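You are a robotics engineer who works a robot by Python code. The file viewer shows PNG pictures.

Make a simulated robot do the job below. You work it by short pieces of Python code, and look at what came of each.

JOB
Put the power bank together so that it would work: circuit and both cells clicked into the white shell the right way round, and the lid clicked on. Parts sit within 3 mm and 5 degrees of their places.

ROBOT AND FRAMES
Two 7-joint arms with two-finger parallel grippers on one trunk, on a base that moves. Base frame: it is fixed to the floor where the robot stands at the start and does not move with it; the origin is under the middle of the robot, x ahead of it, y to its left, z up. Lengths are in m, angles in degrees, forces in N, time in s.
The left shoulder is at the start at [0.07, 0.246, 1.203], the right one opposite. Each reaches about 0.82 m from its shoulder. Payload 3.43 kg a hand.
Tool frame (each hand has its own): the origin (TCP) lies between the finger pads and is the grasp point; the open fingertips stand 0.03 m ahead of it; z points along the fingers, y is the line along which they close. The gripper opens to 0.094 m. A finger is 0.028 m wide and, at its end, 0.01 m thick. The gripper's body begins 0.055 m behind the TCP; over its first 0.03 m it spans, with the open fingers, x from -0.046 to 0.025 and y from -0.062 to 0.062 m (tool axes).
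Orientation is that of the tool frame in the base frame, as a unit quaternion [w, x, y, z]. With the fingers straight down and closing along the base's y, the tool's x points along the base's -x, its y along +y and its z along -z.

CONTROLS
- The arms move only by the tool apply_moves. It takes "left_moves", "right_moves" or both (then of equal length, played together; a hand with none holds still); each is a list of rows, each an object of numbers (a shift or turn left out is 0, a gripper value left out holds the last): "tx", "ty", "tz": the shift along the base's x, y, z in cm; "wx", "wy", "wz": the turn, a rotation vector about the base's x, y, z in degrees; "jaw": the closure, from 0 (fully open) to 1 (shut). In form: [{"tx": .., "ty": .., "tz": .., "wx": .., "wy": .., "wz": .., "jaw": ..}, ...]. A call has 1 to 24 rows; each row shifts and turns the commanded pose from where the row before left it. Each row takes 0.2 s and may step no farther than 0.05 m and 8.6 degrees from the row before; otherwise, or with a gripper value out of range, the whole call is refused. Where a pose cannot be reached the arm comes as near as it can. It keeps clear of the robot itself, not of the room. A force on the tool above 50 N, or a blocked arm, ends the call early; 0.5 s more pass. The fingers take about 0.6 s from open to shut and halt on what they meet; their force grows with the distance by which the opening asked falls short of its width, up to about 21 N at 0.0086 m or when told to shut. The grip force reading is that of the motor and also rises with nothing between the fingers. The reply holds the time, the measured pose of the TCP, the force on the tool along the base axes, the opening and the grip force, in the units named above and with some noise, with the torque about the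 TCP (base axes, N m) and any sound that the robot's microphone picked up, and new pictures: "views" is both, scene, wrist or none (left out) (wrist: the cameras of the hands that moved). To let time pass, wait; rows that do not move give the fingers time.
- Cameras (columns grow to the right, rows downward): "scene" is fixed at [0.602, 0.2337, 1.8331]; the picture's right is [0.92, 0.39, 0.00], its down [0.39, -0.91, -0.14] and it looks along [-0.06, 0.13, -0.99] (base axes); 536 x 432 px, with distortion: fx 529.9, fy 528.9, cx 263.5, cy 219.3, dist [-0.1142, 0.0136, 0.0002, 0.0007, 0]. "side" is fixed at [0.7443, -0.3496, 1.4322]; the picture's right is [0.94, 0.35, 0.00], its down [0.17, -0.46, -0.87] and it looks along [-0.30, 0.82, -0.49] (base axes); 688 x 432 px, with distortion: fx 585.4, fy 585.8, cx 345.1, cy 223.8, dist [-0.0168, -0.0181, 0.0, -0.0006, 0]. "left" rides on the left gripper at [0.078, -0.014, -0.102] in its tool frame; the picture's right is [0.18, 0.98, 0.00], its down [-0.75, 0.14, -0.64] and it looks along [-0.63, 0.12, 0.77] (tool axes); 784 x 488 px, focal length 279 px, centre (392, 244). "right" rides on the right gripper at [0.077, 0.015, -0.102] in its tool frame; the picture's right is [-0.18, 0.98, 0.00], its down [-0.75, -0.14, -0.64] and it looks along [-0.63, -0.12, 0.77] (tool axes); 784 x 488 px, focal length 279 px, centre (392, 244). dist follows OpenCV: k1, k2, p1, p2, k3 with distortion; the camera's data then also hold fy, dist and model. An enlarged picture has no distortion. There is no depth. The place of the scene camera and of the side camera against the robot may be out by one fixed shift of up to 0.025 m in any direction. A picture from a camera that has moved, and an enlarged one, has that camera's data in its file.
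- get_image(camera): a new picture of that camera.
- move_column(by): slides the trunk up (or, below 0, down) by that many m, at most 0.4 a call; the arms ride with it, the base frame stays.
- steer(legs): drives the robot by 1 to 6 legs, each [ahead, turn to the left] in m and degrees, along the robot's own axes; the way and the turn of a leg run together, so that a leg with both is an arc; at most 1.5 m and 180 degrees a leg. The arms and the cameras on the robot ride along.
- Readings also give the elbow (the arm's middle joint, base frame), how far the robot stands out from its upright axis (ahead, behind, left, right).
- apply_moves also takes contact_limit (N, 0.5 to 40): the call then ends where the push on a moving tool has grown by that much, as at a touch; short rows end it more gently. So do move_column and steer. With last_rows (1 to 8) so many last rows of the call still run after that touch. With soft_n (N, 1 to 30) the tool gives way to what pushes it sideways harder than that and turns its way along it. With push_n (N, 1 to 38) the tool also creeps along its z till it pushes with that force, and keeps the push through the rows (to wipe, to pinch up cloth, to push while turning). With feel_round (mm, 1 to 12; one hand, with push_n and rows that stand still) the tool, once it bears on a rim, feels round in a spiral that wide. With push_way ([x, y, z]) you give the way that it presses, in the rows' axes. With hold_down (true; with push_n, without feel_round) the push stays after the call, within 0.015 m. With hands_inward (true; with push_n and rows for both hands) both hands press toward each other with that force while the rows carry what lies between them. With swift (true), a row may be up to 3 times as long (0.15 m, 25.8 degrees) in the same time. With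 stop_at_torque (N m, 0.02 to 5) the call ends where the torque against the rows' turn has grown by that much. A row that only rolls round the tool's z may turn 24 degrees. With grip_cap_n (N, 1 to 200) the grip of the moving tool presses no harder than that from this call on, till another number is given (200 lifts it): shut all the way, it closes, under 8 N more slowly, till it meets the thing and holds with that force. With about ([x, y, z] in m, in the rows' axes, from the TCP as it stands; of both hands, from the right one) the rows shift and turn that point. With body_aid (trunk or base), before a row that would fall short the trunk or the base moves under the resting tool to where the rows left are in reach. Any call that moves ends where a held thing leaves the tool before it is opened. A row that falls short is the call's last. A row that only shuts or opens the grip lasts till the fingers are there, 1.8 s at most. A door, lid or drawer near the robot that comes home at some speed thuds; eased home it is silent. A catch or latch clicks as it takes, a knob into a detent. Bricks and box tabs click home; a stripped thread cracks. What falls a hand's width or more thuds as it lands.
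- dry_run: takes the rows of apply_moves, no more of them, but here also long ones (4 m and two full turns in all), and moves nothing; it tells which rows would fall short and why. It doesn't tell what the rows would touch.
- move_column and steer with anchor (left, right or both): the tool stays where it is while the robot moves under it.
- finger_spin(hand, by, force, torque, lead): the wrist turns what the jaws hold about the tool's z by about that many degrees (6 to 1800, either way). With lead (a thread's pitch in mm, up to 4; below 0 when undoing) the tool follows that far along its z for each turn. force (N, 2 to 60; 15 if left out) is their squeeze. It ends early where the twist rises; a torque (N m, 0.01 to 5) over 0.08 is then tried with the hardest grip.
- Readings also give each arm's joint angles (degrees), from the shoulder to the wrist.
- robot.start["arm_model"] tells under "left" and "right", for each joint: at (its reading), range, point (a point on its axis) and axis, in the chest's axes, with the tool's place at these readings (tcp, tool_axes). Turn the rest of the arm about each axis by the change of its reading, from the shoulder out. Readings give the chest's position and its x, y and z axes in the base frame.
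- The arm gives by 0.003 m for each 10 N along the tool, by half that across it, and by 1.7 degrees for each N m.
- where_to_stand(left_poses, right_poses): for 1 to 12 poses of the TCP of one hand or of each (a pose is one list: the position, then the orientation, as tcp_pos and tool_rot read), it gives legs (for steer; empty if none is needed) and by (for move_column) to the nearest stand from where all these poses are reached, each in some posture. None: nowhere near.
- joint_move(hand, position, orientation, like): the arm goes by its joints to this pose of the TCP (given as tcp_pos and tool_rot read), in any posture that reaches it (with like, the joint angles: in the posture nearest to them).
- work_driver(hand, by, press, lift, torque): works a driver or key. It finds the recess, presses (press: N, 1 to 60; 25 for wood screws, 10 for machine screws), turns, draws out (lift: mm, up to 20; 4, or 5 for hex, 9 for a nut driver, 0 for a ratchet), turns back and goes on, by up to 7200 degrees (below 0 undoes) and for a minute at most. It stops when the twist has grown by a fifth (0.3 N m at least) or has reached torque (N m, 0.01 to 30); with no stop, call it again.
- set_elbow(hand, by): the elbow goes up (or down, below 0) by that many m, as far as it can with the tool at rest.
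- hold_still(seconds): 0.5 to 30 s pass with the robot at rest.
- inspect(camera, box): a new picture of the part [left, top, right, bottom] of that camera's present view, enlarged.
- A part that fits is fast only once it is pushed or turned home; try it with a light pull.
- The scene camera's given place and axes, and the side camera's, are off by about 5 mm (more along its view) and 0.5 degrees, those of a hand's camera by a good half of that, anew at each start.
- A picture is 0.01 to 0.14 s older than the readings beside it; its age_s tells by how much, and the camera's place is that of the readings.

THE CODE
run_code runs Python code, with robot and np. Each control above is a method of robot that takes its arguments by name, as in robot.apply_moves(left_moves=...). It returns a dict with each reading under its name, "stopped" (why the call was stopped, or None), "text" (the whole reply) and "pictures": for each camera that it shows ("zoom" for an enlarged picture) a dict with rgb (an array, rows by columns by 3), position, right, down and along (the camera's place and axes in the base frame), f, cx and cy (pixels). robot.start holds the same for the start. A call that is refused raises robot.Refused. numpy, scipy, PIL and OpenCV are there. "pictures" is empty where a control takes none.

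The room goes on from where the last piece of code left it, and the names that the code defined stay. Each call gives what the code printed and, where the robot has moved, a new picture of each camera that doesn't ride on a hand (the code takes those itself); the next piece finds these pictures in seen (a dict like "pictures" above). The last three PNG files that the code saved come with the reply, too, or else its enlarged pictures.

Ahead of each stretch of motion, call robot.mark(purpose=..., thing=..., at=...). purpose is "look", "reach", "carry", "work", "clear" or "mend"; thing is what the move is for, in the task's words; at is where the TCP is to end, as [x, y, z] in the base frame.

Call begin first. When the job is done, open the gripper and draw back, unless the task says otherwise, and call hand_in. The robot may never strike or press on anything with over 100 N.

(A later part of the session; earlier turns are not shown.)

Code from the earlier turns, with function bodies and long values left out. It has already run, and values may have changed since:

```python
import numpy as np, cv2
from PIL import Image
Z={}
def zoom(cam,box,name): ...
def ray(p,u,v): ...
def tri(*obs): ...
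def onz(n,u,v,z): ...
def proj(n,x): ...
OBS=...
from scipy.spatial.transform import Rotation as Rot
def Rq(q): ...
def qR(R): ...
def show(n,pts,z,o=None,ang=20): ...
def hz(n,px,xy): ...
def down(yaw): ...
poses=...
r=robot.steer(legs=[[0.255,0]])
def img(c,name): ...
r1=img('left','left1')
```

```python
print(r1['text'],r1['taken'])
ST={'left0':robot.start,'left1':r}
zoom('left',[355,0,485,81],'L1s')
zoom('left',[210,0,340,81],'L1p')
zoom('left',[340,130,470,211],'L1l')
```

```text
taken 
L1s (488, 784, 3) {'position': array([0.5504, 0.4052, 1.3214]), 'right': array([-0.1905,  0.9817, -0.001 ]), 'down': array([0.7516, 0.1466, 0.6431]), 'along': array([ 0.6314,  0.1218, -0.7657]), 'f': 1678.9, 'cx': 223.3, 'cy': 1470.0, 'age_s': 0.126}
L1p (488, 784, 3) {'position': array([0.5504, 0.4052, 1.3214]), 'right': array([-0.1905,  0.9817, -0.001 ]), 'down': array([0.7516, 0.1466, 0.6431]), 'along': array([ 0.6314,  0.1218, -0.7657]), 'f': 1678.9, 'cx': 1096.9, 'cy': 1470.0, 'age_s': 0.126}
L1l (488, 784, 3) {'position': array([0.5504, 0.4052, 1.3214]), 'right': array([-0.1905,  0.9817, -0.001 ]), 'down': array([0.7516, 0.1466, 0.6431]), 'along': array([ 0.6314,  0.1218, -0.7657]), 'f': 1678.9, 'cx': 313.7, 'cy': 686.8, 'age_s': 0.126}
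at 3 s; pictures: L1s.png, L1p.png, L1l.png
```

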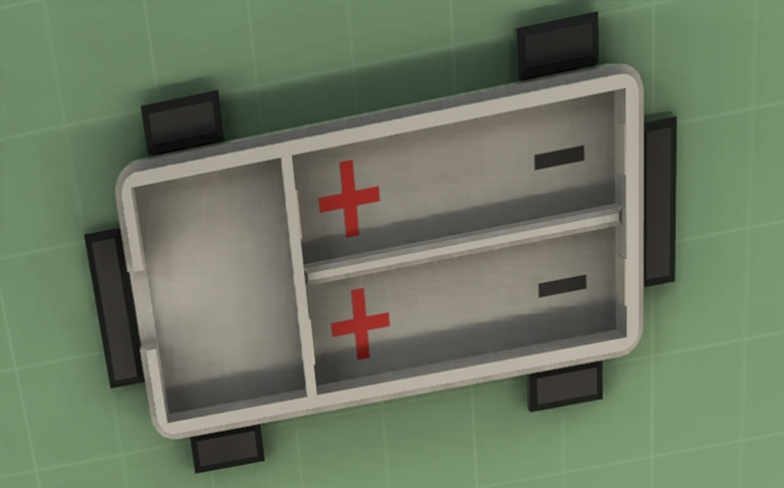

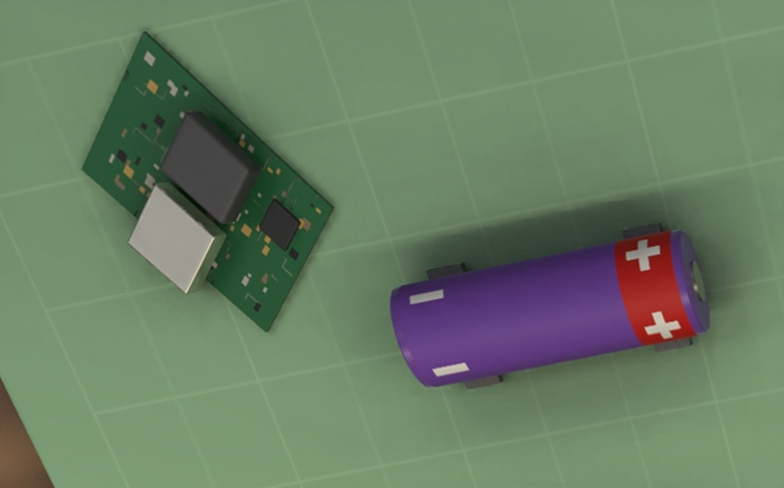

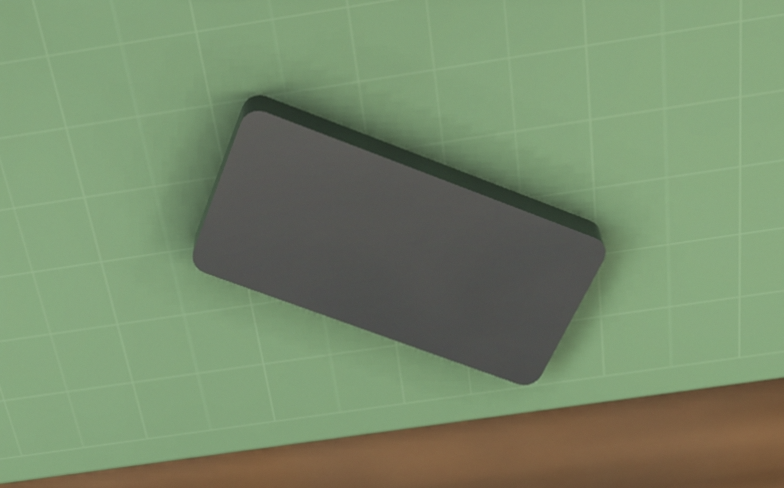

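```python
OBS['sh_in_TL'].append(('L1s',625,87));OBS['sh_in_TR'].append(('L1s',626,337));OBS['sh_in_BL'].append(('L1s',131,187));OBS['sh_in_BR'].append(('L1s',168,423))
OBS['plusR'].append(('L1s',360,324));OBS['minusR'].append(('L1s',562,286))
OBS['plusL']=[('shell_top',234,232),('L1s',349,198)]
OBS['minusL']=[('shell_top',240,106),('shell_side',286,153),('L1s',559,157)]
OBS.update(pcbA=[('pcb_top',94,214),('pcb_side',152,213),('L1p',144,31)],pcbB=[('pcb_top',333,49),('pcb_side',378,87),('L1p',331,207)],
 pcbC=[('pcb_top',454,230),('pcb_side',525,211),('L1p',266,332)],pcbD=[('pcb_top',214,394),('pcb_side',296,341),('L1p',82,169)],
 usb1=[('pcb_top',309,358),('pcb_side',394,275),('L1p',128,241)],usb2=[('pcb_top',384,306),('pcb_side',465,234),('L1p',187,294)],
 usb3=[('pcb_top',331,224),('pcb_side',399,177),('L1p',216,238)],usb4=[('pcb_top',255,277),('pcb_side',326,217),('L1p',155,184)])
for k in ['sh_in_TL','sh_in_TR','sh_in_BL','sh_in_BR','plusR','minusR']:
    print(k,tri(*[o for o in OBS[k] if o[0][0]=='L']))
for k in 'ABCD': print(k,onz(*OBS['pcb'+k][2],.8826))
cur=r
def pose(r=None):
    r=r or cur;return np.array(r['left_tcp_pos']),Rq(r['left_tool_rot'])
CP,CR=pose();CJ=0.
def jaw(g): return float(np.clip(1-g/.094,0,1))
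def rows_of(Ps,Rs,Js,P0=None,R0=None):
    P=CP if P0 is None else P0;R=CR if R0 is None else R0;rows=[]
    for p,q,j in zip(Ps,Rs,Js):
        d=(p-P)*100;w=(q*R.inv()).as_rotvec(degrees=True)
        row=dict(tx=d[0],ty=d[1],tz=d[2],wx=w[0],wy=w[1],wz=w[2]);row={k:float(v) for k,v in row.items()}
        if j is not None: row['jaw']=float(j)
        rows.append(row);P=p;R=q
    return rows
def path(ctrl,R1,n,j1=None,rv=None,rwin=(0,1),jwin=(0,1)):
    """Bezier from the commanded pose through control points, eased"""
    from math import comb
    C=[CP]+[np.array(c,float) for c in ctrl];m=len(C)-1
    t=np.arange(1,n+1)/n;s=.5*(3*t**2-2*t**3)+.5*t
    Ps=[sum(comb(m,i)*a**i*(1-a)**(m-i)*C[i] for i in range(m+1)) for a in s]
    w=(R1*CR.inv()).as_rotvec() if rv is None else np.radians(rv)
    fr=lambda win:np.clip((t-win[0])/(win[1]-win[0]),0,1)
    Rs=[Rot.from_rotvec(w*a)*CR for a in fr(rwin)]
    Js=[None]*n if j1 is None else [CJ+(j1-CJ)*a for a in fr(jwin)]
    return Ps,Rs,Js
def brief(r):
    P,R=pose(r);e=(R*down(0).inv());yaw=e.as_euler('zyx',degrees=True)
    print('t',r['time'],'stop',r['stopped'],'P',P,'yaw,pitch,roll',yaw.round(2),'F',r['left_force'],'T',r['left_wrist_torque'],'gap',r['left_finger_gap'],'grip',r['left_grip_force'],'q',r['left_joint angles'])
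    for l in r['text'].split('\n'):
        if not l.startswith(('time','left_tcp','left_tool','left_force:','left_wrist_torque:','left_finger','left_grip','left_joint','left_elbow','right_','trunk','robot x','stands','chest')): print('  |',l)
def go(pl,**kw):
    global cur,CP,CR,CJ
    cur=robot.apply_moves(left_moves=rows_of(*pl),**kw)
    if cur['stopped']: CP=pose()[0];CR=pl[1][-1]
    else: CP,CR=pl[0][-1],pl[1][-1]
    if pl[2][-1] is not None: CJ=pl[2][-1]
    brief(cur);return cur
pl=path([[.615,.24,1.13],[.610,.225,1.0]],down(-33),10,jaw(.034))
print(robot.dry_run(left_moves=rows_of(*pl))['text'])
```

```text
sh_in_TL (array([0.5394, 0.4831, 0.8921]), [0.3, 0.3])
sh_in_TR (array([0.5786, 0.4973, 0.891 ]), [0.5, 0.5])
sh_in_BL (array([0.5735, 0.39  , 0.8912]), [0.0, 0.0])
sh_in_BR (array([0.6131, 0.4046, 0.8888]), [0.1, 0.1])
plusR (array([0.588 , 0.4421, 0.8805]), [0.3, 0.3])
minusR (array([0.5732, 0.4832, 0.8789]), [0.6, 0.6])
A [0.5822 0.2182 0.8826]
B [0.6041 0.2519 0.8826]
C [0.6294 0.2359 0.8826]
D [0.6074 0.2019 0.8826]
left hand would fall short: row 2, 3, 4, 5, 6, 7, 8 (row 2: the arm would meet the robot's body; short by 0.033 m and 3.0 degrees; another posture of the arm reaches the last pose; with body_aid the robot looks for a place from which the rows are in reach)
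at 3 s; pictures: scene, side
```

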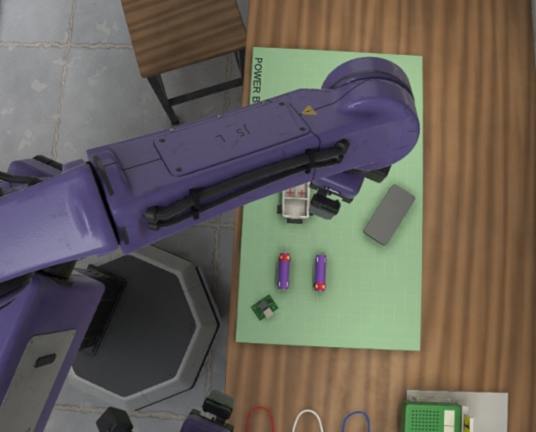

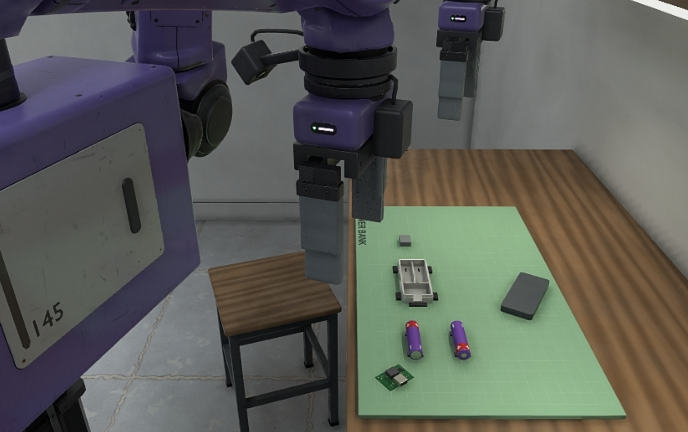

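```python
T=[.607,.227,.99]
for nm,c in dict(straight=[T],downfirst=[[.625,.40,1.02],T],mid=[[.62,.33,1.08],T]).items():
    pl=path(c,down(-33),11,jaw(.034))
    print(nm,robot.dry_run(left_moves=rows_of(*pl))['text'])
    for d in ([-.04,-.2,0],[0,-.25,-.05]):
        rm=[dict(tx=d[0]*100/11,ty=d[1]*100/11,tz=d[2]*100/11)]*11
        print('   +right',d,robot.dry_run(left_moves=rows_of(*pl),right_moves=rm)['text'])
```

```text
straight left hand would fall short: row 3, 4, 5, 6, 7, 8, 9, 10, 11 (row 3: the arm would meet the robot's body; short by 0.025 m and 3.0 degrees; another posture of the arm reaches the last pose; with body_aid the robot looks for a place from which the rows are in reach)
   +right [-0.04, -0.2, 0] left hand would fall short: row 3, 4, 5, 6, 7, 8, 9, 10, 11 (row 3: the arm would meet the robot's body; short by 0.025 m and 3.0 degrees; another posture of the arm reaches the last pose; with body_aid the robot looks for a place from which the rows are in reach)
   +right [0, -0.25, -0.05] left hand would fall short: row 3, 4, 5, 6, 7, 8, 9, 10, 11 (row 3: the arm would meet the robot's body; short by 0.025 m and 3.0 degrees; another posture of the arm reaches the last pose; with body_aid the robot looks for a place from which the rows are in reach)
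downfirst every row is in reach
   +right [-0.04, -0.2, 0] every row is in reach
   +right [0, -0.25, -0.05] every row is in reach
mid left hand would fall short: row 3, 4, 5, 6, 7, 8, 9, 10, 11 (row 3: the arm would meet the robot's body; short by 0.007 m and 1.0 degrees; another posture of the arm reaches the last pose; with body_aid the robot looks for a place from which the rows are in reach)
   +right [-0.04, -0.2, 0] left hand would fall short: row 3, 4, 5, 6, 7, 8, 9, 10, 11 (row 3: the arm would meet the robot's body; short by 0.007 m and 1.0 degrees; another posture of the arm reaches the last pose; with body_aid the robot looks for a place from which the rows are in reach)
   +right [0, -0.25, -0.05] left hand would fall short: row 3, 4, 5, 6, 7, 8, 9, 10, 11 (row 3: the arm would meet the robot's body; short by 0.007 m and 1.0 degrees; another posture of the arm reaches the last pose; with body_aid the robot looks for a place from which the rows are in reach)
at 3 s; pictures: scene, side
```

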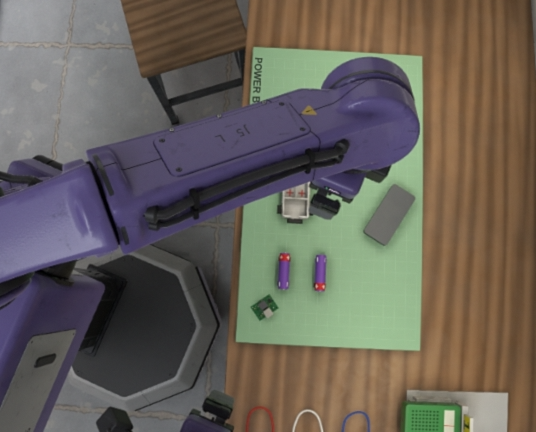

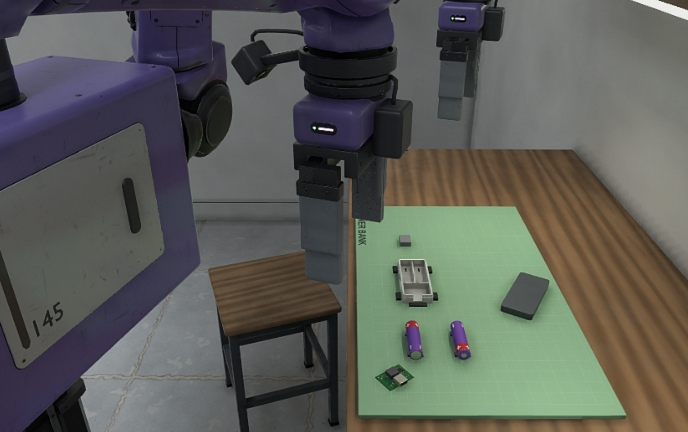

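```python
def dry(wps):
    P=CP;y0=(CR*down(0).inv()).as_euler('zyx',degrees=True)[0];rows=[]
    for x,y,z,yaw in wps:
        d=(np.array([x,y,z])-P)*100;rows.append(dict(tx=float(d[0]),ty=float(d[1]),tz=float(d[2]),wz=float(yaw-y0)));P=np.array([x,y,z]);y0=yaw
    print(robot.dry_run(left_moves=rows)['text'])
pre=[(.625,.40,1.12,-8),(.62,.33,1.04,-20),(.607,.227,.99,-33),(.607,.227,.91,-33),(.607,.227,.96,-33),(.588,.41,.96,-70),(.588,.41,.91,-70),(.588,.41,.96,-70),(.675,.32,.96,-70),(.675,.32,.91,-70),(.58,.46,.96,-70),(.58,.46,.92,-70)]
dry(pre+[(.613,.298,.96,-70),(.613,.298,.91,-70),(.613,.298,.97,-70),(.56,.455,.97,110),(.56,.455,.92,110),(.56,.455,.97,110),(.752,.467,.96,80),(.752,.467,.91,80),(.752,.467,.96,80),(.575,.443,.96,110),(.575,.443,.92,110)])
dry(pre+[(.613,.298,.96,110),(.613,.298,.91,110),(.613,.298,.97,110),(.56,.455,.97,-70),(.56,.455,.92,-70),(.56,.455,.97,-70),(.752,.467,.96,-100),(.752,.467,.91,-100),(.752,.467,.96,-100),(.575,.443,.96,-70),(.575,.443,.92,-70)])
```

```text
every row is in reach
every row is in reach
at 3 s; pictures: scene, side
```

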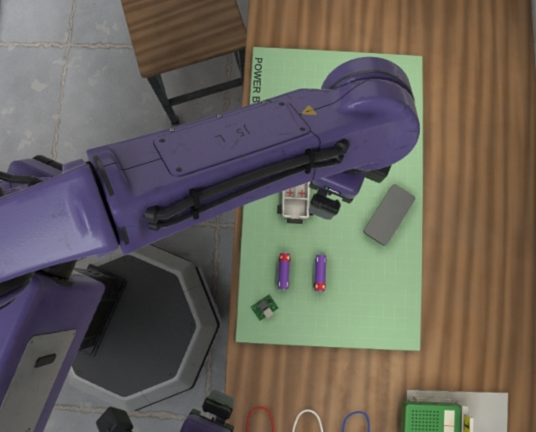

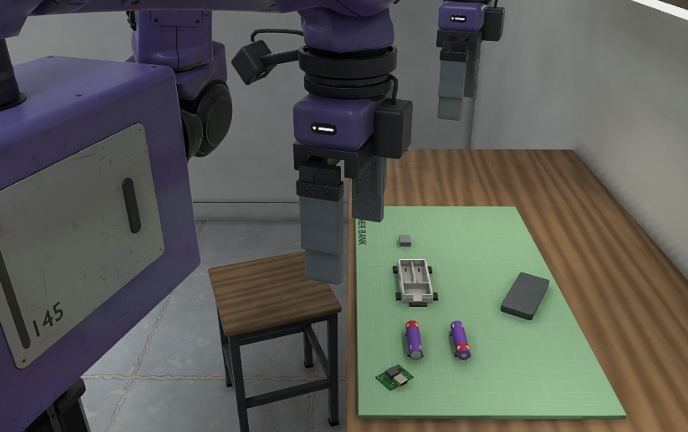

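```python
T=[.607,.227,.975]
pl=path([[.625,.41,1.02],T],down(-33),11,jaw(.034))
d=robot.dry_run(left_moves=rows_of(*pl))['text'];print(d)
if d.startswith('every'):
    robot.mark(purpose='reach',thing='circuit',at=[.607,.227,.912])
    go(pl);ST['left2']=cur;print(cur['text'])
    img('left','left2')
```

```text
every row is in reach
t 5.2 stop None P [0.607  0.2247 0.9735] yaw,pitch,roll [-32.99   0.08   0.14] F [-0.6, -0.2, -0.8] T [0.01, 0.03, 0.01] gap 0.034 grip 0.1 q [159.8, -13.3, 1.9, 137.1, 36.4, -28.6, -46.4]
  | left joints allow a turn about the tool's z of: [220.0, -20.0]
time: 5.2
left_tcp_pos: [0.607, 0.2247, 0.9735]
left_tool_rot: [-0.001, 0.284, 0.959, 0.001]
left_force: [-0.6, -0.2, -0.8]
left_wrist_torque: [0.01, 0.03, 0.01]
left_finger_gap: 0.034
left_grip_force: 0.1
left_joint angles: [159.8, -13.3, 1.9, 137.1, 36.4, -28.6, -46.4]
left_elbow: [0.4502, 0.178, 1.4564]
right_tcp_pos: [0.6077, 0.0608, 1.201]
right_tool_rot: [0.0, -0.003, 1.0, 0.001]
right_force: [-0.3, -0.5, -0.1]
right_wrist_torque: [0.02, 0.01, 0.0]
right_finger_gap: 0.0938
right_grip_force: 0.0
right_joint angles: [139.3, 9.2, 75.5, 97.4, 108.0, 98.3, -132.0]
right_elbow: [0.5205, -0.2611, 1.418]
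left joints allow a turn about the tool's z of: [220.0, -20.0]
trunk travel left (down, up): [-0.783, 0.057]
robot x, y, heading: [0.2547, 0.0026, 0.5]
stands out: [0.415, 0.272, 0.311, 0.324]
chest position: [0.2549, 0.0004, 1.2023]
chest axes: [[1.0, 0.0054, -0.0002], [-0.0054, 1.0, 0.0003], [0.0002, -0.0003, 1.0]]
at 5 s; pictures: scene, side, left2.png
```

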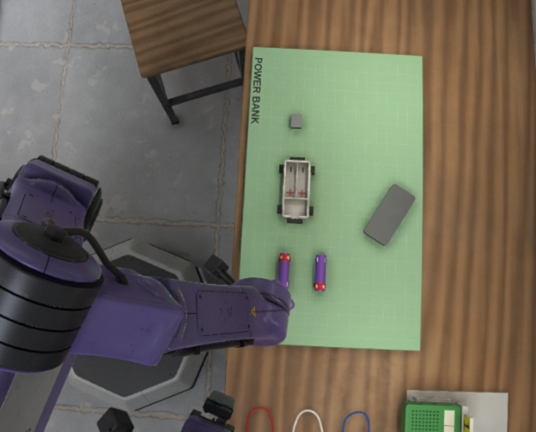

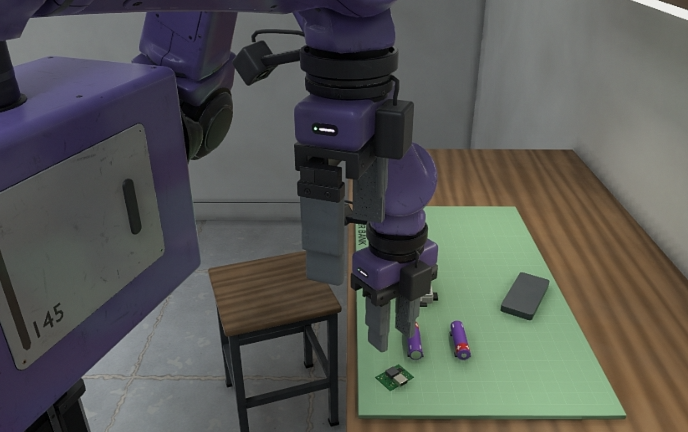

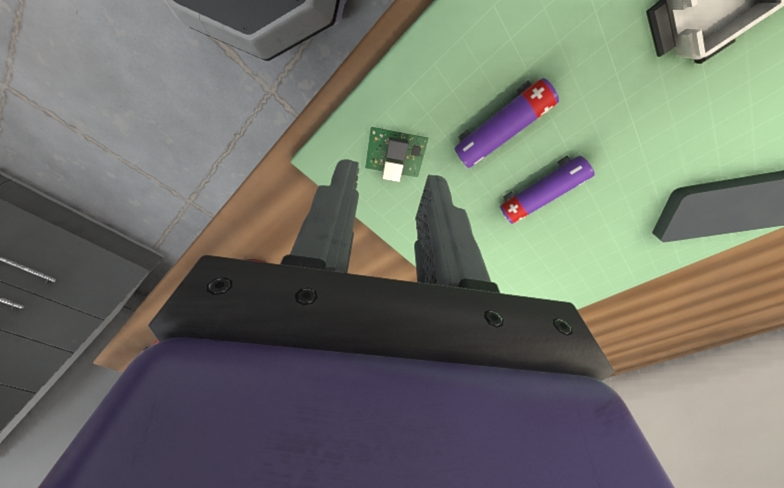

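```python
zoom('left',[315,118,475,228],'L2p')
zoom('side',[350,310,440,395],'S2')
zoom('left',[430,65,640,230],'L2c')
zoom('left',[640,0,784,90],'L2s');import os;os.remove('L2c.png')
```

```text
L2p (488, 784, 3) {'position': array([0.5333, 0.2549, 1.0756]), 'right': array([0.3807, 0.9247, 0.0018]), 'down': array([ 0.7105, -0.2937,  0.6395]), 'along': array([ 0.5919, -0.2422, -0.7687]), 'f': 1236.3, 'cx': 378.7, 'cy': 559.0, 'age_s': 0.117}
S2 (433, 688, 3) {'position': array([ 0.7443, -0.3496,  1.4322]), 'right': array([0.9377, 0.3474, 0.    ]), 'down': array([ 0.1687, -0.4554, -0.8742]), 'along': array([-0.3036,  0.8198, -0.4856]), 'f': 2971.9, 'cx': 89.9, 'cy': -437.5, 'age_s': 0.123}
L2c (488, 784, 3) {'position': array([0.5333, 0.2549, 1.0756]), 'right': array([0.3807, 0.9247, 0.0018]), 'down': array([ 0.7105, -0.2937,  0.6395]), 'along': array([ 0.5919, -0.2422, -0.7687]), 'f': 824.2, 'cx': -30.9, 'cy': 529.4, 'age_s': 0.117}
L2s (488, 784, 3) {'position': array([0.5333, 0.2549, 1.0756]), 'right': array([0.3807, 0.9247, 0.0018]), 'down': array([ 0.7105, -0.2937,  0.6395]), 'along': array([ 0.5919, -0.2422, -0.7687]), 'f': 1511.1, 'cx': -1341.5, 'cy': 1323.0, 'age_s': 0.117}
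at 5 s; pictures: L2p.png, S2.png, L2s.png
```

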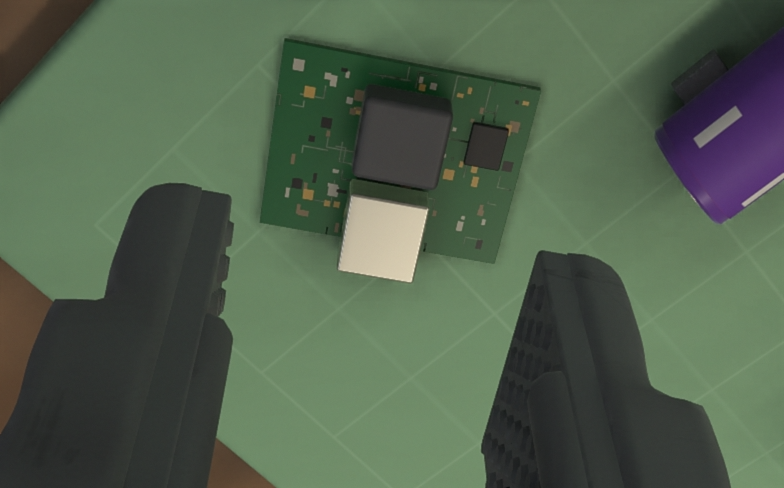

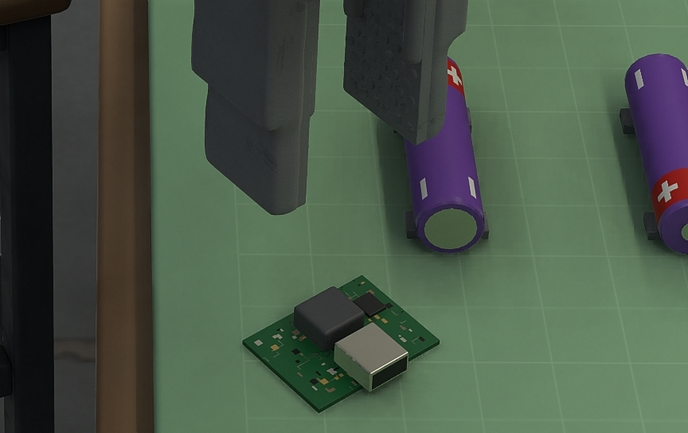

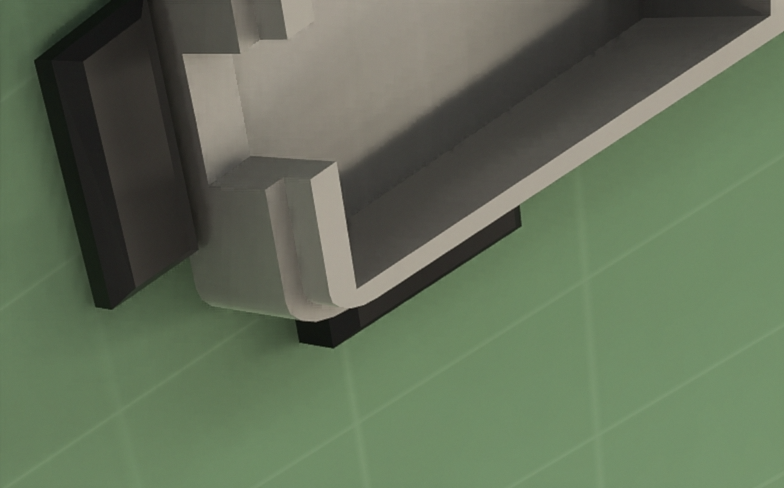

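```python
from scipy.optimize import least_squares
for k,px in dict(pcbA=(284,42),pcbB=(540,91),pcbC=(495,263),pcbD=(260,222),usb1=(338,270),usb2=(412,282),usb3=(428,207),usb4=(348,194)).items(): OBS[k].append(('L2p',)+px)
OBS['sh_in_BR'].append(('L2s',356,289))
OBS['bayTR']=[('bay_top',399,94),('bay_side',485,97),('L1s',307,397),('L2s',771,16)]
OBS['bayTL']=[('bay_top',108,81),('bay_side',164,97),('L1s',281,157)]
OBS['nR']=[('bay_top',293,304),('bay_side',404,238),('L1s',156,348),('L2s',336,162)]
OBS['c1pL']=[('parts_top',224,82),('parts_side',262,72),('L1p',643,254),('L0b',280,150)]
OBS['c1pR']=[('parts_top',258,84),('parts_side',303,70),('L1p',662,326)]
OBS['c1mL']=[('parts_top',217,211),('parts_side',275,178),('L1p',426,297),('L2p',718,127)]
OBS['c1mR']=[('parts_top',252,213),('parts_side',321,177),('L1p',450,370)]
OBS['c2pL']=[('parts_top',394,221),('parts_side',505,180),('L0b',207,333)]
OBS['c2mL']=[('parts_top',398,93),('parts_side',478,75),('L0b',344,314)]
# finger corners: (picture, station, sx, sy, u, v)
FO=[('L2p',2,1,-1,231,195),('L2p',2,1,1,540,251),('L2p',2,-1,1,483,447),('S2',2,1,1,343,88),('S2',2,-1,1,418,144),('S2',2,-1,-1,305,205),
    ('fingL',0,1,1,361,313),('fingL',0,-1,1,425,319),('fingL',0,-1,-1,314,388),('fingLc',0,1,1,584,161),('fingLc',0,-1,1,547,245),('fingLc',0,1,-1,201,93)]
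def camof(n):
    p=Z[n]['position']
    if abs(p[2]-1.8331)<1e-4: return 'scene',None
    if abs(p[2]-1.4322)<1e-4 and p[1]<0: return 'side',None
    import re
    return ('left' if n[0]=='L' or n=='fingLc' else 'right'),(0 if n=='fingLc' else int(re.findall(r'\d+',n)[0]))
def camM(p): return np.stack([p['right'],p['down'],p['along']],1)
def BA(verbose=True):
    global SOL
    sts=sorted({camof(o[0])[1] for v in OBS.values() for o in v if camof(o[0])[1] is not None}|{f[1] for f in FO})
    keys=list(OBS);idx={};x0=[]
    def add(k,v): idx[k]=slice(len(x0),len(x0)+len(v));x0.extend(v)
    for c in ['scene','side','left','right']: add(c,[0]*6)
    add('shift',[0]*3);add('fing',[.0125,.0003,.03])
    for s in sts: add(s,[0]*6)
    for k in keys: add(k,tri(*OBS[k])[0])
    def cam(x,n):
        c,s=camof(n);p=Z[n];e=x[idx[c]];M=camM(p);o=p['position']+M@e[:3];M=M@Rot.from_rotvec(e[3:]).as_matrix()
        if s is None: o=o+x[idx['shift']]
        elif s in idx:
            e=x[idx[s]];P=pose(ST['left%d'%s])[0];Q=Rot.from_rotvec(e[3:]).as_matrix();o=P+Q@(o-P)+e[:3];M=Q@M
        return dict(p,position=o,right=M[:,0],down=M[:,1],along=M[:,2])
    names={o[0] for v in OBS.values() for o in v}|{f[0] for f in FO}
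    def res(x,rep=False):
        C={n:cam(x,n) for n in names};r=[]
        for k in keys:
            for n,u,v in OBS[k]:
                e=proj(C[n],x[idx[k]])-[u,v];r+=list(e/1.3)
                if rep and np.abs(e).max()>3: print(k,n,e)
        w,g,t=x[idx['fing']]
        for n,s,sx,sy,u,v in FO:
            P,R=pose(ST['left%d'%s]);e=x[idx[s]]
            X=P+e[:3]+(Rot.from_rotvec(e[3:])*R).apply([sx*w,sy*(ST['left%d'%s]['left_finger_gap']/2+g),t])
            e=proj(C[n],X)-[u,v];r+=list(e/2)
            if rep: print('fing',n,sx,sy,e)
        for c,a,b in [('scene',.005,.5),('side',.005,.5),('left',.003,.3),('right',.003,.3)]:
            e=x[idx[c]];r+=list(e[:3]/a)+list(e[3:]/np.radians(b))
        r+=list(x[idx['shift']]/.012)+[(w-.013)/.001,(g-.0003)/.0005,(t-.03)/.0004]
        for s in sts:
            e=x[idx[s]];a,b=(.002,.2) if s==0 else (.0005,.08);r+=list(e[:3]/a)+list(e[3:]/np.radians(b))
        return np.array(r)
    so=least_squares(res,np.array(x0,float),loss='soft_l1',f_scale=2,x_scale=.001)
    x=so.x;res(x,verbose);cov=np.linalg.inv(so.jac.T@so.jac);sd=np.sqrt(np.diag(cov))
    SOL=dict(x=x,idx=idx,cam=lambda n:cam(x,n),P={k:x[idx[k]] for k in keys})
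    if verbose:
        for c in ['scene','side','left','right']+sts: print(c,x[idx[c]][:3]*1e3,np.degrees(x[idx[c]][3:]))
        print('shift',x[idx['shift']],'fing',x[idx['fing']],'cost',so.cost)
        for k in keys: print(k,x[idx[k]],(sd[idx[k]]*1e3).round(1))
BA()
```

```text
fing L2p 1 -1 [-0.5367  2.6357]
fing L2p 1 1 [-1.0195  1.4027]
fing L2p -1 1 [-1.3538 -0.5279]
fing S2 1 1 [ 0.7936 -0.0286]
fing S2 -1 1 [-0.2333  1.8959]
fing S2 -1 -1 [ 1.4917 -1.3326]
fing fingL 1 1 [-1.252  -0.3127]
fing fingL -1 1 [0.6008 0.6139]
fing fingL -1 -1 [ 0.1608 -0.6678]
fing fingLc 1 1 [ 4.2108 -4.5656]
fing fingLc -1 1 [ 2.1726 -1.3213]
fing fingLc 1 -1 [ 0.5353 -4.9143]
scene [-0.5183 -4.6914 -3.998 ] [-0.0444 -0.3321 -0.1626]
side [2.5357 5.9649 0.3116] [ 0.3981 -0.1546 -0.2276]
left [1.6682 3.3314 1.1708] [-0.4536 -0.0122 -0.0994]
right [-0.2    -0.6212 -0.9691] [-0.0515 -0.104  -0.0714]
0 [-0.875  -0.3764  1.0033] [ 0.1123  0.0409 -0.0518]
1 [ 0.1041 -0.0921 -0.0949] [-0.0198 -0.0095 -0.0778]
2 [-0.0619  0.0959  0.0372] [-0.0157 -0.0185  0.068 ]
shift [ 0.007   0.0128 -0.002 ] fing [0.014  0.0011 0.03  ] cost 36.308154526248984
sh_in_TL [0.5461 0.4857 0.8934] [0.8 0.7 1.1]
sh_in_TR [0.5849 0.5    0.8936] [0.8 0.7 1.1]
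sh_in_BL [0.5801 0.3924 0.8932] [0.7 0.6 0.9]
sh_in_BR [0.6192 0.4068 0.8929] [0.7 0.6 0.9]
blk1 [0.5195 0.5752 0.8888] [1.  0.9 1.3]
blk2 [0.538  0.5821 0.8889] [1.  0.9 1.3]
blk3 [0.5467 0.558  0.8888] [1.  0.8 1.2]
blk4 [0.5281 0.5511 0.8887] [0.9 0.8 1.2]
plusR [0.5946 0.4445 0.8829] [0.8 0.6 1.3]
minusR [0.5798 0.4858 0.8812] [0.8 0.7 1.1]
plusL [0.574  0.4373 0.8788] [0.8 0.7 3.6]
minusL [0.559  0.4783 0.8809] [0.8 0.7 1.2]
pcbA [0.5893 0.218  0.8784] [0.6 0.6 0.8]
pcbB [0.6114 0.2525 0.879 ] [0.6 0.6 0.8]
pcbC [0.637  0.2361 0.8788] [0.6 0.6 0.8]
pcbD [0.6147 0.2016 0.8786] [0.6 0.6 0.8]
usb1 [0.625  0.2117 0.8849] [0.6 0.6 0.8]
usb2 [0.6319 0.2225 0.8849] [0.6 0.6 0.8]
usb3 [0.6206 0.23   0.8847] [0.6 0.6 0.8]
usb4 [0.6135 0.2189 0.8849] [0.6 0.6 0.8]
bayTR [0.6085 0.4356 0.8935] [0.7 0.6 0.9]
bayTL [0.5696 0.4212 0.8932] [0.7 0.6 0.9]
nR [0.6062 0.4018 0.8932] [0.7 0.6 0.9]
c1pL [0.6053 0.3203 0.8935] [0.6 0.5 0.9]
c1pR [0.617  0.3247 0.8942] [0.6 0.6 0.9]
c1mL [0.6214 0.2757 0.8932] [0.6 0.5 0.8]
c1mR [0.6337 0.2799 0.8937] [0.6 0.6 0.9]
c2pL [0.683  0.2974 0.8936] [0.7 0.7 0.9]
c2mL [0.6664 0.3418 0.8936] [0.7 0.6 0.9]
at 5 s; pictures: none, as the robot has not moved
```

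```python
print(CP,pose()[0])
CP=pose()[0]*.5+CP*.5 if False else CP
go(path([[.6131,.2275,.95],[.6131,.2275,.924]],down(-32.8),5,jaw(.024)));ST['left3']=cur
zoom('left',[320,125,470,225],'L3p')
zoom('side',[360,335,432,400],'S3')
```

```text
[0.607 0.227 0.975] [0.607  0.2247 0.9735]
t 6.9 stop None P [0.6137 0.2271 0.9245] yaw,pitch,roll [-32.99   0.17  -0.19] F [0.1, 0.1, -0.7] T [-0.04, -0.02, 0.0] gap 0.0233 grip 0.0 q [148.1, -10.4, 1.5, 133.3, 34.8, -19.0, -50.7]
  | left joints allow a turn about the tool's z of: [220.0, -30.0]
L3p (488, 784, 3) {'position': array([0.5397, 0.2569, 1.026 ]), 'right': array([ 0.3802,  0.925 , -0.004 ]), 'down': array([ 0.7121, -0.2899,  0.6395]), 'along': array([ 0.5902, -0.2459, -0.7688]), 'f': 1359.9, 'cx': 377.4, 'cy': 580.7, 'age_s': 0.121}
S3 (433, 688, 3) {'position': array([ 0.7443, -0.3496,  1.4322]), 'right': array([0.9377, 0.3474, 0.    ]), 'down': array([ 0.1687, -0.4554, -0.8742]), 'along': array([-0.3036,  0.8198, -0.4856]), 'f': 3883.8, 'cx': 5.2, 'cy': -738.0, 'age_s': 0.093}
at 7 s; pictures: scene, side, L3p.png, S3.png
```

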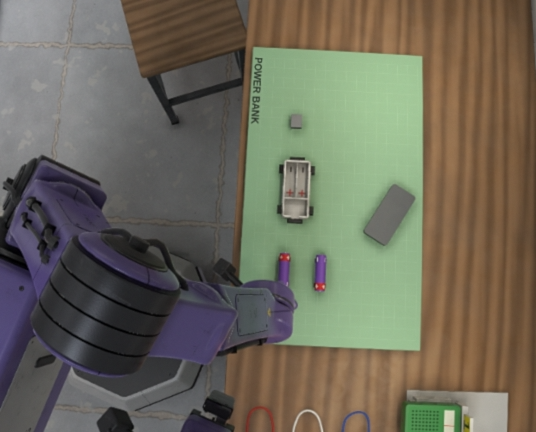

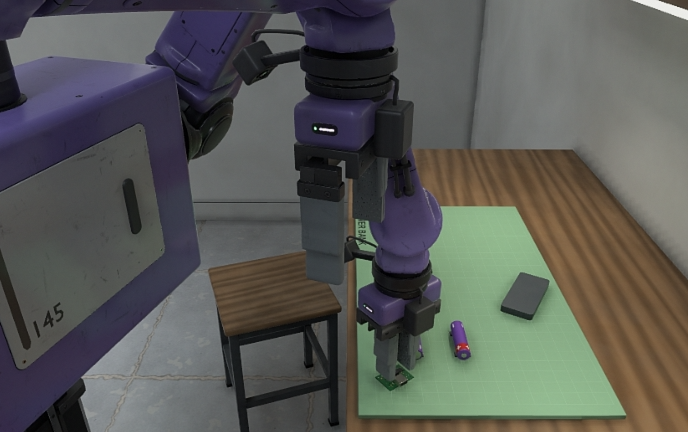

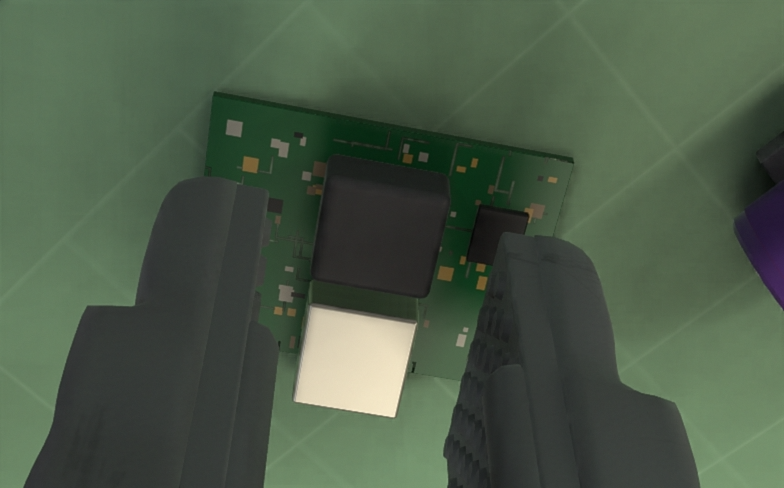

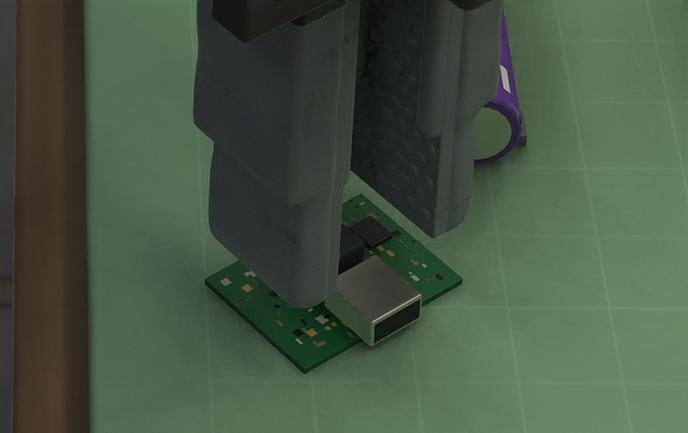

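```python
for k,px in dict(pcbA=(213,97),pcbB=(574,163),usb1=(293,401),usb2=(396,418),usb3=(417,321),usb4=(308,303)).items(): OBS[k].append(('L3p',)+px)
FO+=[('L3p',3,1,-1,269,191),('L3p',3,1,1,501,233),('L3p',3,-1,1,445,450),('S3',3,-1,1,433,237),('S3',3,-1,-1,337,295)]
BA()
def intool(X,s):
    P,R=pose(ST['left%d'%s]);e=SOL['x'][SOL['idx'][s]] if s in SOL['idx'] else np.zeros(6)
    return (Rot.from_rotvec(e[3:])*R).inv().apply(X-P-e[:3])*1e3
for k in ['pcbA','pcbB','pcbC','pcbD','usb1','usb2']: print(k,intool(SOL['P'][k],3))
```

```text
fing L2p 1 -1 [-4.5676  0.1492]
fing L2p 1 1 [-7.4904 -1.1191]
fing L2p -1 1 [-7.0592 -3.1343]
fing S2 1 1 [-0.9345  1.0944]
fing S2 -1 1 [-2.3084  2.9628]
fing S2 -1 -1 [ 0.2958 -0.9256]
fing fingL 1 1 [-0.9956 -0.4244]
fing fingL -1 1 [0.6236 0.4641]
fing fingL -1 -1 [ 0.3186 -0.9181]
fing fingLc 1 1 [ 1.3751 -5.5783]
fing fingLc -1 1 [-0.2652 -2.3763]
fing fingLc 1 -1 [-1.471  -6.2827]
fing L3p 1 -1 [2.2267 2.4838]
fing L3p 1 1 [6.5899 2.8219]
fing L3p -1 1 [4.155  1.1159]
fing S3 -1 1 [4.1466 0.5446]
fing S3 -1 -1 [ 2.4508 -3.7818]
scene [-0.4708 -4.8717 -4.0456] [-0.0719 -0.3307 -0.1946]
side [2.4491 6.0788 0.3396] [ 0.3976 -0.1504 -0.2985]
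left [2.3195 3.9343 1.4194] [-0.3323 -0.0185 -0.1554]
right [ 0.2231 -0.8868 -0.9743] [-0.0429 -0.0929 -0.1065]
0 [-1.1687 -0.49    0.9692] [ 0.1559 -0.0394 -0.0564]
1 [ 0.114   0.0259 -0.2265] [ 0.0091 -0.0142 -0.0817]
2 [-0.5833  0.303   0.087 ] [-0.025   0.0251  0.0801]
3 [ 0.5037 -0.3216  0.0794] [ 0.0048 -0.0141 -0.0079]
shift [ 0.0065  0.0137 -0.0022] fing [0.014  0.0009 0.03  ] cost 62.92775241077633
sh_in_TL [0.5457 0.4862 0.8935] [0.8 0.6 1. ]
sh_in_TR [0.5846 0.5005 0.8937] [0.8 0.6 1. ]
sh_in_BL [0.5798 0.393  0.8933] [0.6 0.5 0.8]
sh_in_BR [0.6188 0.4074 0.893 ] [0.6 0.5 0.8]
blk1 [0.5191 0.5757 0.8889] [0.9 0.8 1.2]
blk2 [0.5376 0.5826 0.889 ] [0.9 0.8 1.2]
blk3 [0.5463 0.5585 0.8889] [0.9 0.7 1.1]
blk4 [0.5277 0.5516 0.8887] [0.9 0.7 1.1]
plusR [0.5943 0.4451 0.883 ] [0.7 0.5 1.2]
minusR [0.5794 0.4863 0.8813] [0.8 0.6 1. ]
plusL [0.5736 0.4379 0.8788] [0.7 0.6 3.6]
minusL [0.5586 0.4788 0.8809] [0.8 0.6 1. ]
pcbA [0.5891 0.2186 0.8786] [0.5 0.4 0.7]
pcbB [0.6112 0.2531 0.8791] [0.5 0.4 0.6]
pcbC [0.6368 0.2367 0.8789] [0.5 0.4 0.7]
pcbD [0.6145 0.2023 0.8788] [0.5 0.5 0.7]
usb1 [0.6248 0.2124 0.885 ] [0.5 0.4 0.6]
usb2 [0.6317 0.2232 0.885 ] [0.5 0.4 0.6]
usb3 [0.6203 0.2306 0.8848] [0.5 0.4 0.6]
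usb4 [0.6133 0.2196 0.8849] [0.5 0.4 0.6]
bayTR [0.6081 0.4362 0.8936] [0.7 0.5 0.8]
bayTL [0.5692 0.4218 0.8933] [0.6 0.5 0.8]
nR [0.6058 0.4024 0.8933] [0.6 0.5 0.7]
c1pL [0.605  0.321  0.8936] [0.5 0.4 0.7]
c1pR [0.6167 0.3253 0.8943] [0.5 0.5 0.8]
c1mL [0.6211 0.2763 0.8933] [0.5 0.4 0.7]
c1mR [0.6335 0.2806 0.8938] [0.5 0.5 0.7]
c2pL [0.6827 0.2981 0.8937] [0.6 0.6 0.8]
c2mL [0.6661 0.3424 0.8937] [0.6 0.6 0.8]
pcbA [ 16.5545 -20.3606  46.1041]
pcbB [16.8896 20.6394 45.4213]
pcbC [-13.5676  20.8328  45.6016]
pcbD [-13.6546 -20.1824  45.9036]
usb1 [-16.7385  -6.1548  39.6246]
usb2 [-16.6725   6.7105  39.5285]
at 7 s; pictures: none, as the robot has not moved
```

```python
for s,n in [(0,'L0'),(1,'L1s'),(2,'L2p'),(3,'L3p')]:
    P,R=pose(ST['left%d'%s]);p=Z[n]
    print(R.inv().apply(p['position']-P)*1e3,(R.inv().as_matrix()@camM(p)).T.ravel())
for i in range(3):
    p=robot.get_image(camera='left')['pictures']['left'];print(p['position'],p['along'])
print(type(cur['left_tcp_pos']),repr(cur['left_tcp_pos']),repr(cur['left_tool_rot']))
```

```text
[  77.3     -15.1022 -101.07  ] [ 0.183   0.9832 -0.0006 -0.7528  0.1397 -0.6433 -0.6323  0.1181  0.7657]
[  78.1882  -15.1305 -102.0565] [ 0.1846  0.9828  0.0006 -0.7538  0.1421 -0.6416 -0.6306  0.118   0.767 ]
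[  78.5136  -14.6641 -101.9251] [ 0.1842  0.9829 -0.     -0.7543  0.1414 -0.6412 -0.6302  0.1181  0.7673]
[  78.3732  -15.7472 -101.3704] [ 0.1848  0.9829 -0.0002 -0.7546  0.1418 -0.6407 -0.6295  0.1185  0.7678]
[0.5397 0.2569 1.026 ] [ 0.5902 -0.2459 -0.7688]
[0.5397 0.2569 1.026 ] [ 0.5902 -0.2459 -0.7688]
[0.5397 0.2569 1.026 ] [ 0.5902 -0.2459 -0.7688]
<class 'list'> [0.6137, 0.2271, 0.9245] [-0.001, 0.284, 0.959, -0.002]
at 7 s; pictures: none, as the robot has not moved
```

```python
MT=[];SC={}
def reg(s,n,r=None):
    if r is not None: ST['left%d'%s]=r
    P,R=pose(ST['left%d'%s]);p=Z[n];SC[s]=p
    MT.append((R.inv().apply(p['position']-P),Rot.from_matrix(R.inv().as_matrix()@camM(p))))
for s,n in [(0,'L0'),(1,'L1s'),(2,'L2p'),(3,'L3p')]: reg(s,n)
M_t=np.mean([m[0] for m in MT],0);M_R=Rot.concatenate([m[1] for m in MT]).mean()
def tpose(p):
    R=Rot.from_matrix(camM(p))*M_R.inv();return p['position']-R.apply(M_t),R
def fix(s,n,r=None):
    r=dict(r or ST['left%d'%s]);P,R=tpose(Z[n]);r['left_tcp_pos']=P;r['left_tool_rot']=qR(R);ST['left%d'%s]=r
    print('station',s,P,(R*down(0).inv()).as_euler('zyx',degrees=True))
for s,n in [(0,'L0'),(1,'L1s'),(2,'L2p'),(3,'L3p')]: fix(s,n)
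BA()
for k in ['pcbA','pcbB','pcbC','pcbD','usb1','usb2']: print(k,intool(SOL['P'][k],3))
```

```text
station 0 [0.3776 0.4178 1.2182] [-0.0694 -0.1097 -0.0622]
station 1 [0.6286 0.4208 1.2199] [ 0.3725 -0.1159 -0.0381]
station 2 [0.6069 0.2254 0.9738] [-32.9885   0.1105   0.1539]
station 3 [0.613  0.2269 0.9242] [-32.9557   0.2422  -0.1502]
fing L2p 1 -1 [0.5336 1.5631]
fing L2p 1 1 [-1.5132  0.0113]
fing L2p -1 1 [-1.7743 -1.4091]
fing S2 1 1 [-0.2367 -0.177 ]
fing S2 -1 1 [-1.3926  1.612 ]
fing S2 -1 -1 [ 1.4781 -1.8486]
fing fingL 1 1 [-1.0298 -0.3095]
fing fingL -1 1 [0.7056 0.3175]
fing fingL -1 -1 [ 0.4067 -0.3867]
fing fingLc 1 1 [ 0.1234 -0.9156]
fing fingLc -1 1 [-1.1864  1.4457]
fing fingLc 1 -1 [-0.328  -0.9114]
fing L3p 1 -1 [-1.6078  0.0998]
fing L3p 1 1 [2.9095 0.0476]
fing L3p -1 1 [ 1.1167 -1.1005]
fing S3 -1 1 [2.0154 1.5372]
fing S3 -1 -1 [ 0.5576 -2.3883]
scene [-0.6648 -3.384  -3.4221] [ 0.0072 -0.3403 -0.1113]
side [2.6434 4.5524 1.0598] [ 0.3214 -0.1577 -0.1193]
left [2.2055 3.4301 1.6054] [-0.3555 -0.0187 -0.0864]
right [ 0.6506 -1.1737 -0.6549] [-0.0251 -0.1349 -0.0929]
0 [-1.1225 -0.2133  1.1973] [ 0.1005 -0.0169 -0.0386]
1 [ 0.1349 -0.0773 -0.1945] [-0.0084 -0.0156 -0.1009]
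2 [-0.5791  0.2974 -0.1258] [-0.0111  0.0122  0.0976]
3 [ 0.4681 -0.221   0.2568] [ 0.0018 -0.0116 -0.0017]
shift [ 0.0066  0.0141 -0.0028] fing [0.014  0.0009 0.03  ] cost 35.22962331079501
sh_in_TL [0.5457 0.4863 0.893 ] [0.7 0.6 1. ]
sh_in_TR [0.5846 0.5005 0.8932] [0.8 0.6 1. ]
sh_in_BL [0.5797 0.393  0.893 ] [0.6 0.5 0.8]
sh_in_BR [0.6187 0.4074 0.8926] [0.6 0.5 0.8]
blk1 [0.5192 0.5758 0.8882] [0.9 0.8 1.2]
blk2 [0.5377 0.5828 0.8882] [0.9 0.8 1.2]
blk3 [0.5464 0.5586 0.8882] [0.9 0.7 1.1]
blk4 [0.5278 0.5517 0.8881] [0.9 0.7 1.1]
plusR [0.5942 0.4451 0.8825] [0.7 0.5 1.2]
minusR [0.5794 0.4863 0.8808] [0.7 0.6 1. ]
plusL [0.5735 0.4379 0.8786] [0.7 0.6 3.6]
minusL [0.5586 0.4788 0.8805] [0.7 0.6 1. ]
pcbA [0.5887 0.2188 0.8787] [0.5 0.4 0.7]
pcbB [0.6108 0.2533 0.8791] [0.5 0.4 0.6]
pcbC [0.6364 0.2368 0.8788] [0.5 0.4 0.7]
pcbD [0.6141 0.2025 0.8788] [0.5 0.4 0.7]
usb1 [0.6243 0.2126 0.885 ] [0.5 0.4 0.6]
usb2 [0.6313 0.2233 0.885 ] [0.5 0.4 0.6]
usb3 [0.6199 0.2307 0.8848] [0.5 0.4 0.6]
usb4 [0.6129 0.2198 0.885 ] [0.5 0.4 0.6]
bayTR [0.608  0.4361 0.8932] [0.6 0.5 0.8]
bayTL [0.5692 0.4218 0.893 ] [0.6 0.5 0.8]
nR [0.6057 0.4024 0.8929] [0.6 0.5 0.7]
c1pL [0.6048 0.321  0.8934] [0.5 0.4 0.7]
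c1pR [0.6165 0.3253 0.8941] [0.5 0.4 0.8]
c1mL [0.6208 0.2763 0.8932] [0.5 0.4 0.7]
c1mR [0.6331 0.2806 0.8937] [0.5 0.4 0.7]
c2pL [0.6824 0.2981 0.8935] [0.6 0.6 0.8]
c2mL [0.6658 0.3423 0.8935] [0.6 0.5 0.8]
pcbA [ 16.4355 -19.882   45.8858]
pcbB [16.6653 21.0373 45.2846]
pcbC [-13.7401  21.1715  45.467 ]
pcbD [-13.7171 -19.7657  45.6913]
usb1 [-16.8317  -5.7685  39.4329]
usb2 [-16.8017   7.0728  39.3572]
at 7 s; pictures: none, as the robot has not moved
```

```python
tgt=CP+CR.apply([.0013,.0005,.014])
go(path([[tgt[0],tgt[1],CP[2]-.006],tgt],CR,4,jaw(.020)),contact_limit=4)
zoom('left',[320,125,470,225],'L4p');fix(4,'L4p',cur)
zoom('side',[360,335,432,400],'S4')
```

```text
t 8.2 stop None P [0.6128 0.2274 0.9098] yaw,pitch,roll [-32.99  -0.11  -0.03] F [0.8, 0.6, -0.3] T [0.02, 0.01, 0.01] gap 0.02 grip 0.1 q [145.2, -9.4, 1.7, 132.9, 34.1, -15.4, -52.2]
  | left joints allow a turn about the tool's z of: [220.0, -40.0]
L4p (488, 784, 3) {'position': array([0.5394, 0.2571, 1.0122]), 'right': array([0.382 , 0.9242, 0.0024]), 'down': array([ 0.707 , -0.2939,  0.6433]), 'along': array([ 0.5952, -0.244 , -0.7657]), 'f': 1359.9, 'cx': 377.4, 'cy': 580.7, 'age_s': 0.123}
station 4 [0.6134 0.2273 0.9108] [-33.0689  -0.1611   0.0811]
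S4 (433, 688, 3) {'position': array([ 0.7443, -0.3496,  1.4322]), 'right': array([0.9377, 0.3474, 0.    ]), 'down': array([ 0.1687, -0.4554, -0.8742]), 'along': array([-0.3036,  0.8198, -0.4856]), 'f': 3883.8, 'cx': 5.2, 'cy': -738.0, 'age_s': 0.095}
at 8 s; pictures: scene, side, L4p.png, S4.png
```

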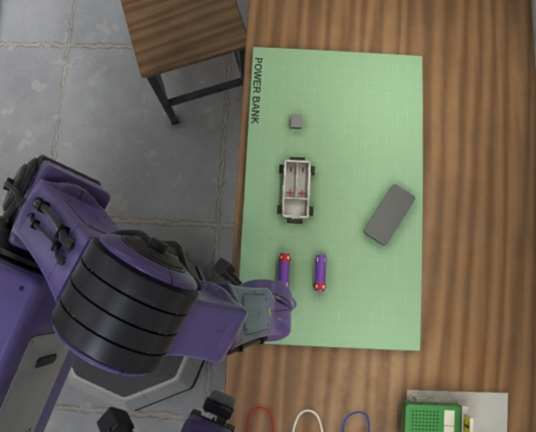

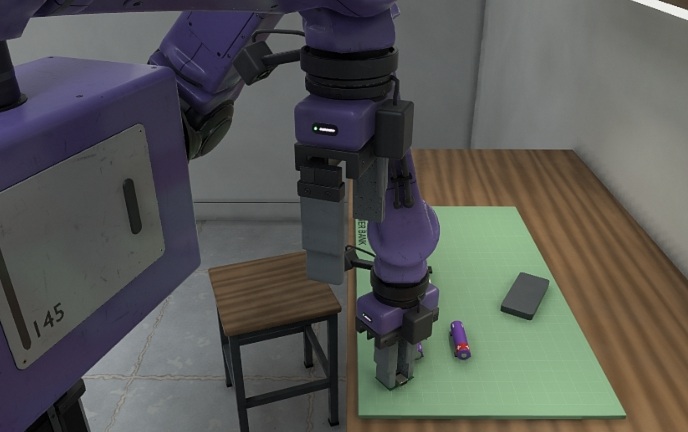

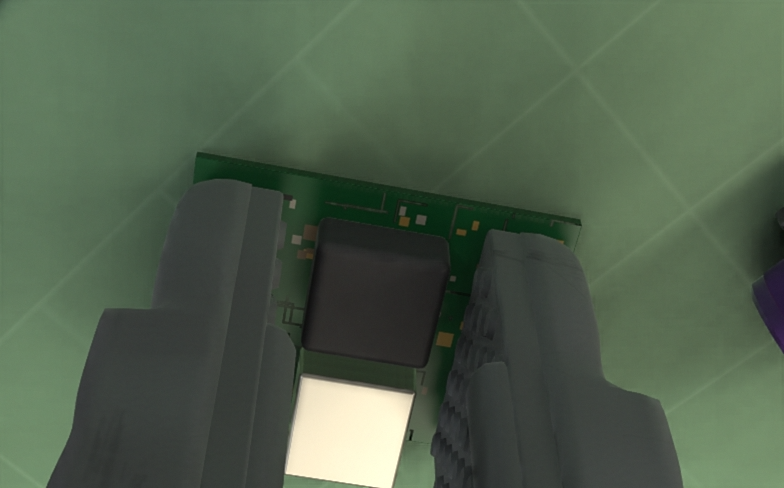

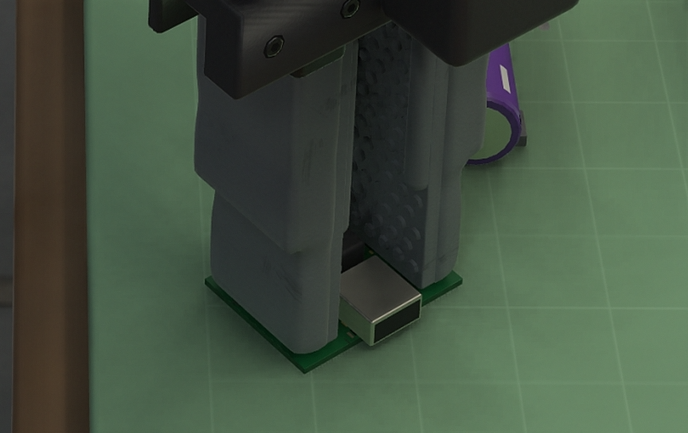

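```python
for k,px in dict(pcbA=(196,158),pcbB=(582,225),usb1=(284,474),usb3=(415,393),usb4=(301,375)).items(): OBS[k].append(('L4p',)+px)
FO+=[('L4p',4,1,-1,284,193),('L4p',4,1,1,487,230),('L4p',4,-1,1,432,447),('S4',4,-1,-1,338,341)]
BA(False)
for s in (2,3,4): print(s,SOL['x'][SOL['idx'][s]])
for k in ['pcbA','pcbB','pcbC','pcbD','usb1','usb2']: print(k,intool(SOL['P'][k],4))
```

```text
2 [-0.0003  0.0003 -0.     -0.0001  0.0001  0.0017]
3 [ 0.0008 -0.0002  0.0004  0.     -0.0003 -0.    ]
4 [-0.0005 -0.     -0.0002  0.      0.0001 -0.    ]
pcbA [ 15.4254 -20.1964  31.6325]
pcbB [15.7538 20.6977 31.3366]
pcbC [-14.6513  20.8989  31.5664]
pcbD [-14.7189 -20.0217  31.5132]
usb1 [-17.8172  -5.9842  25.3694]
usb2 [-17.7615   6.855   25.3722]
at 8 s; pictures: none, as the robot has not moved
```

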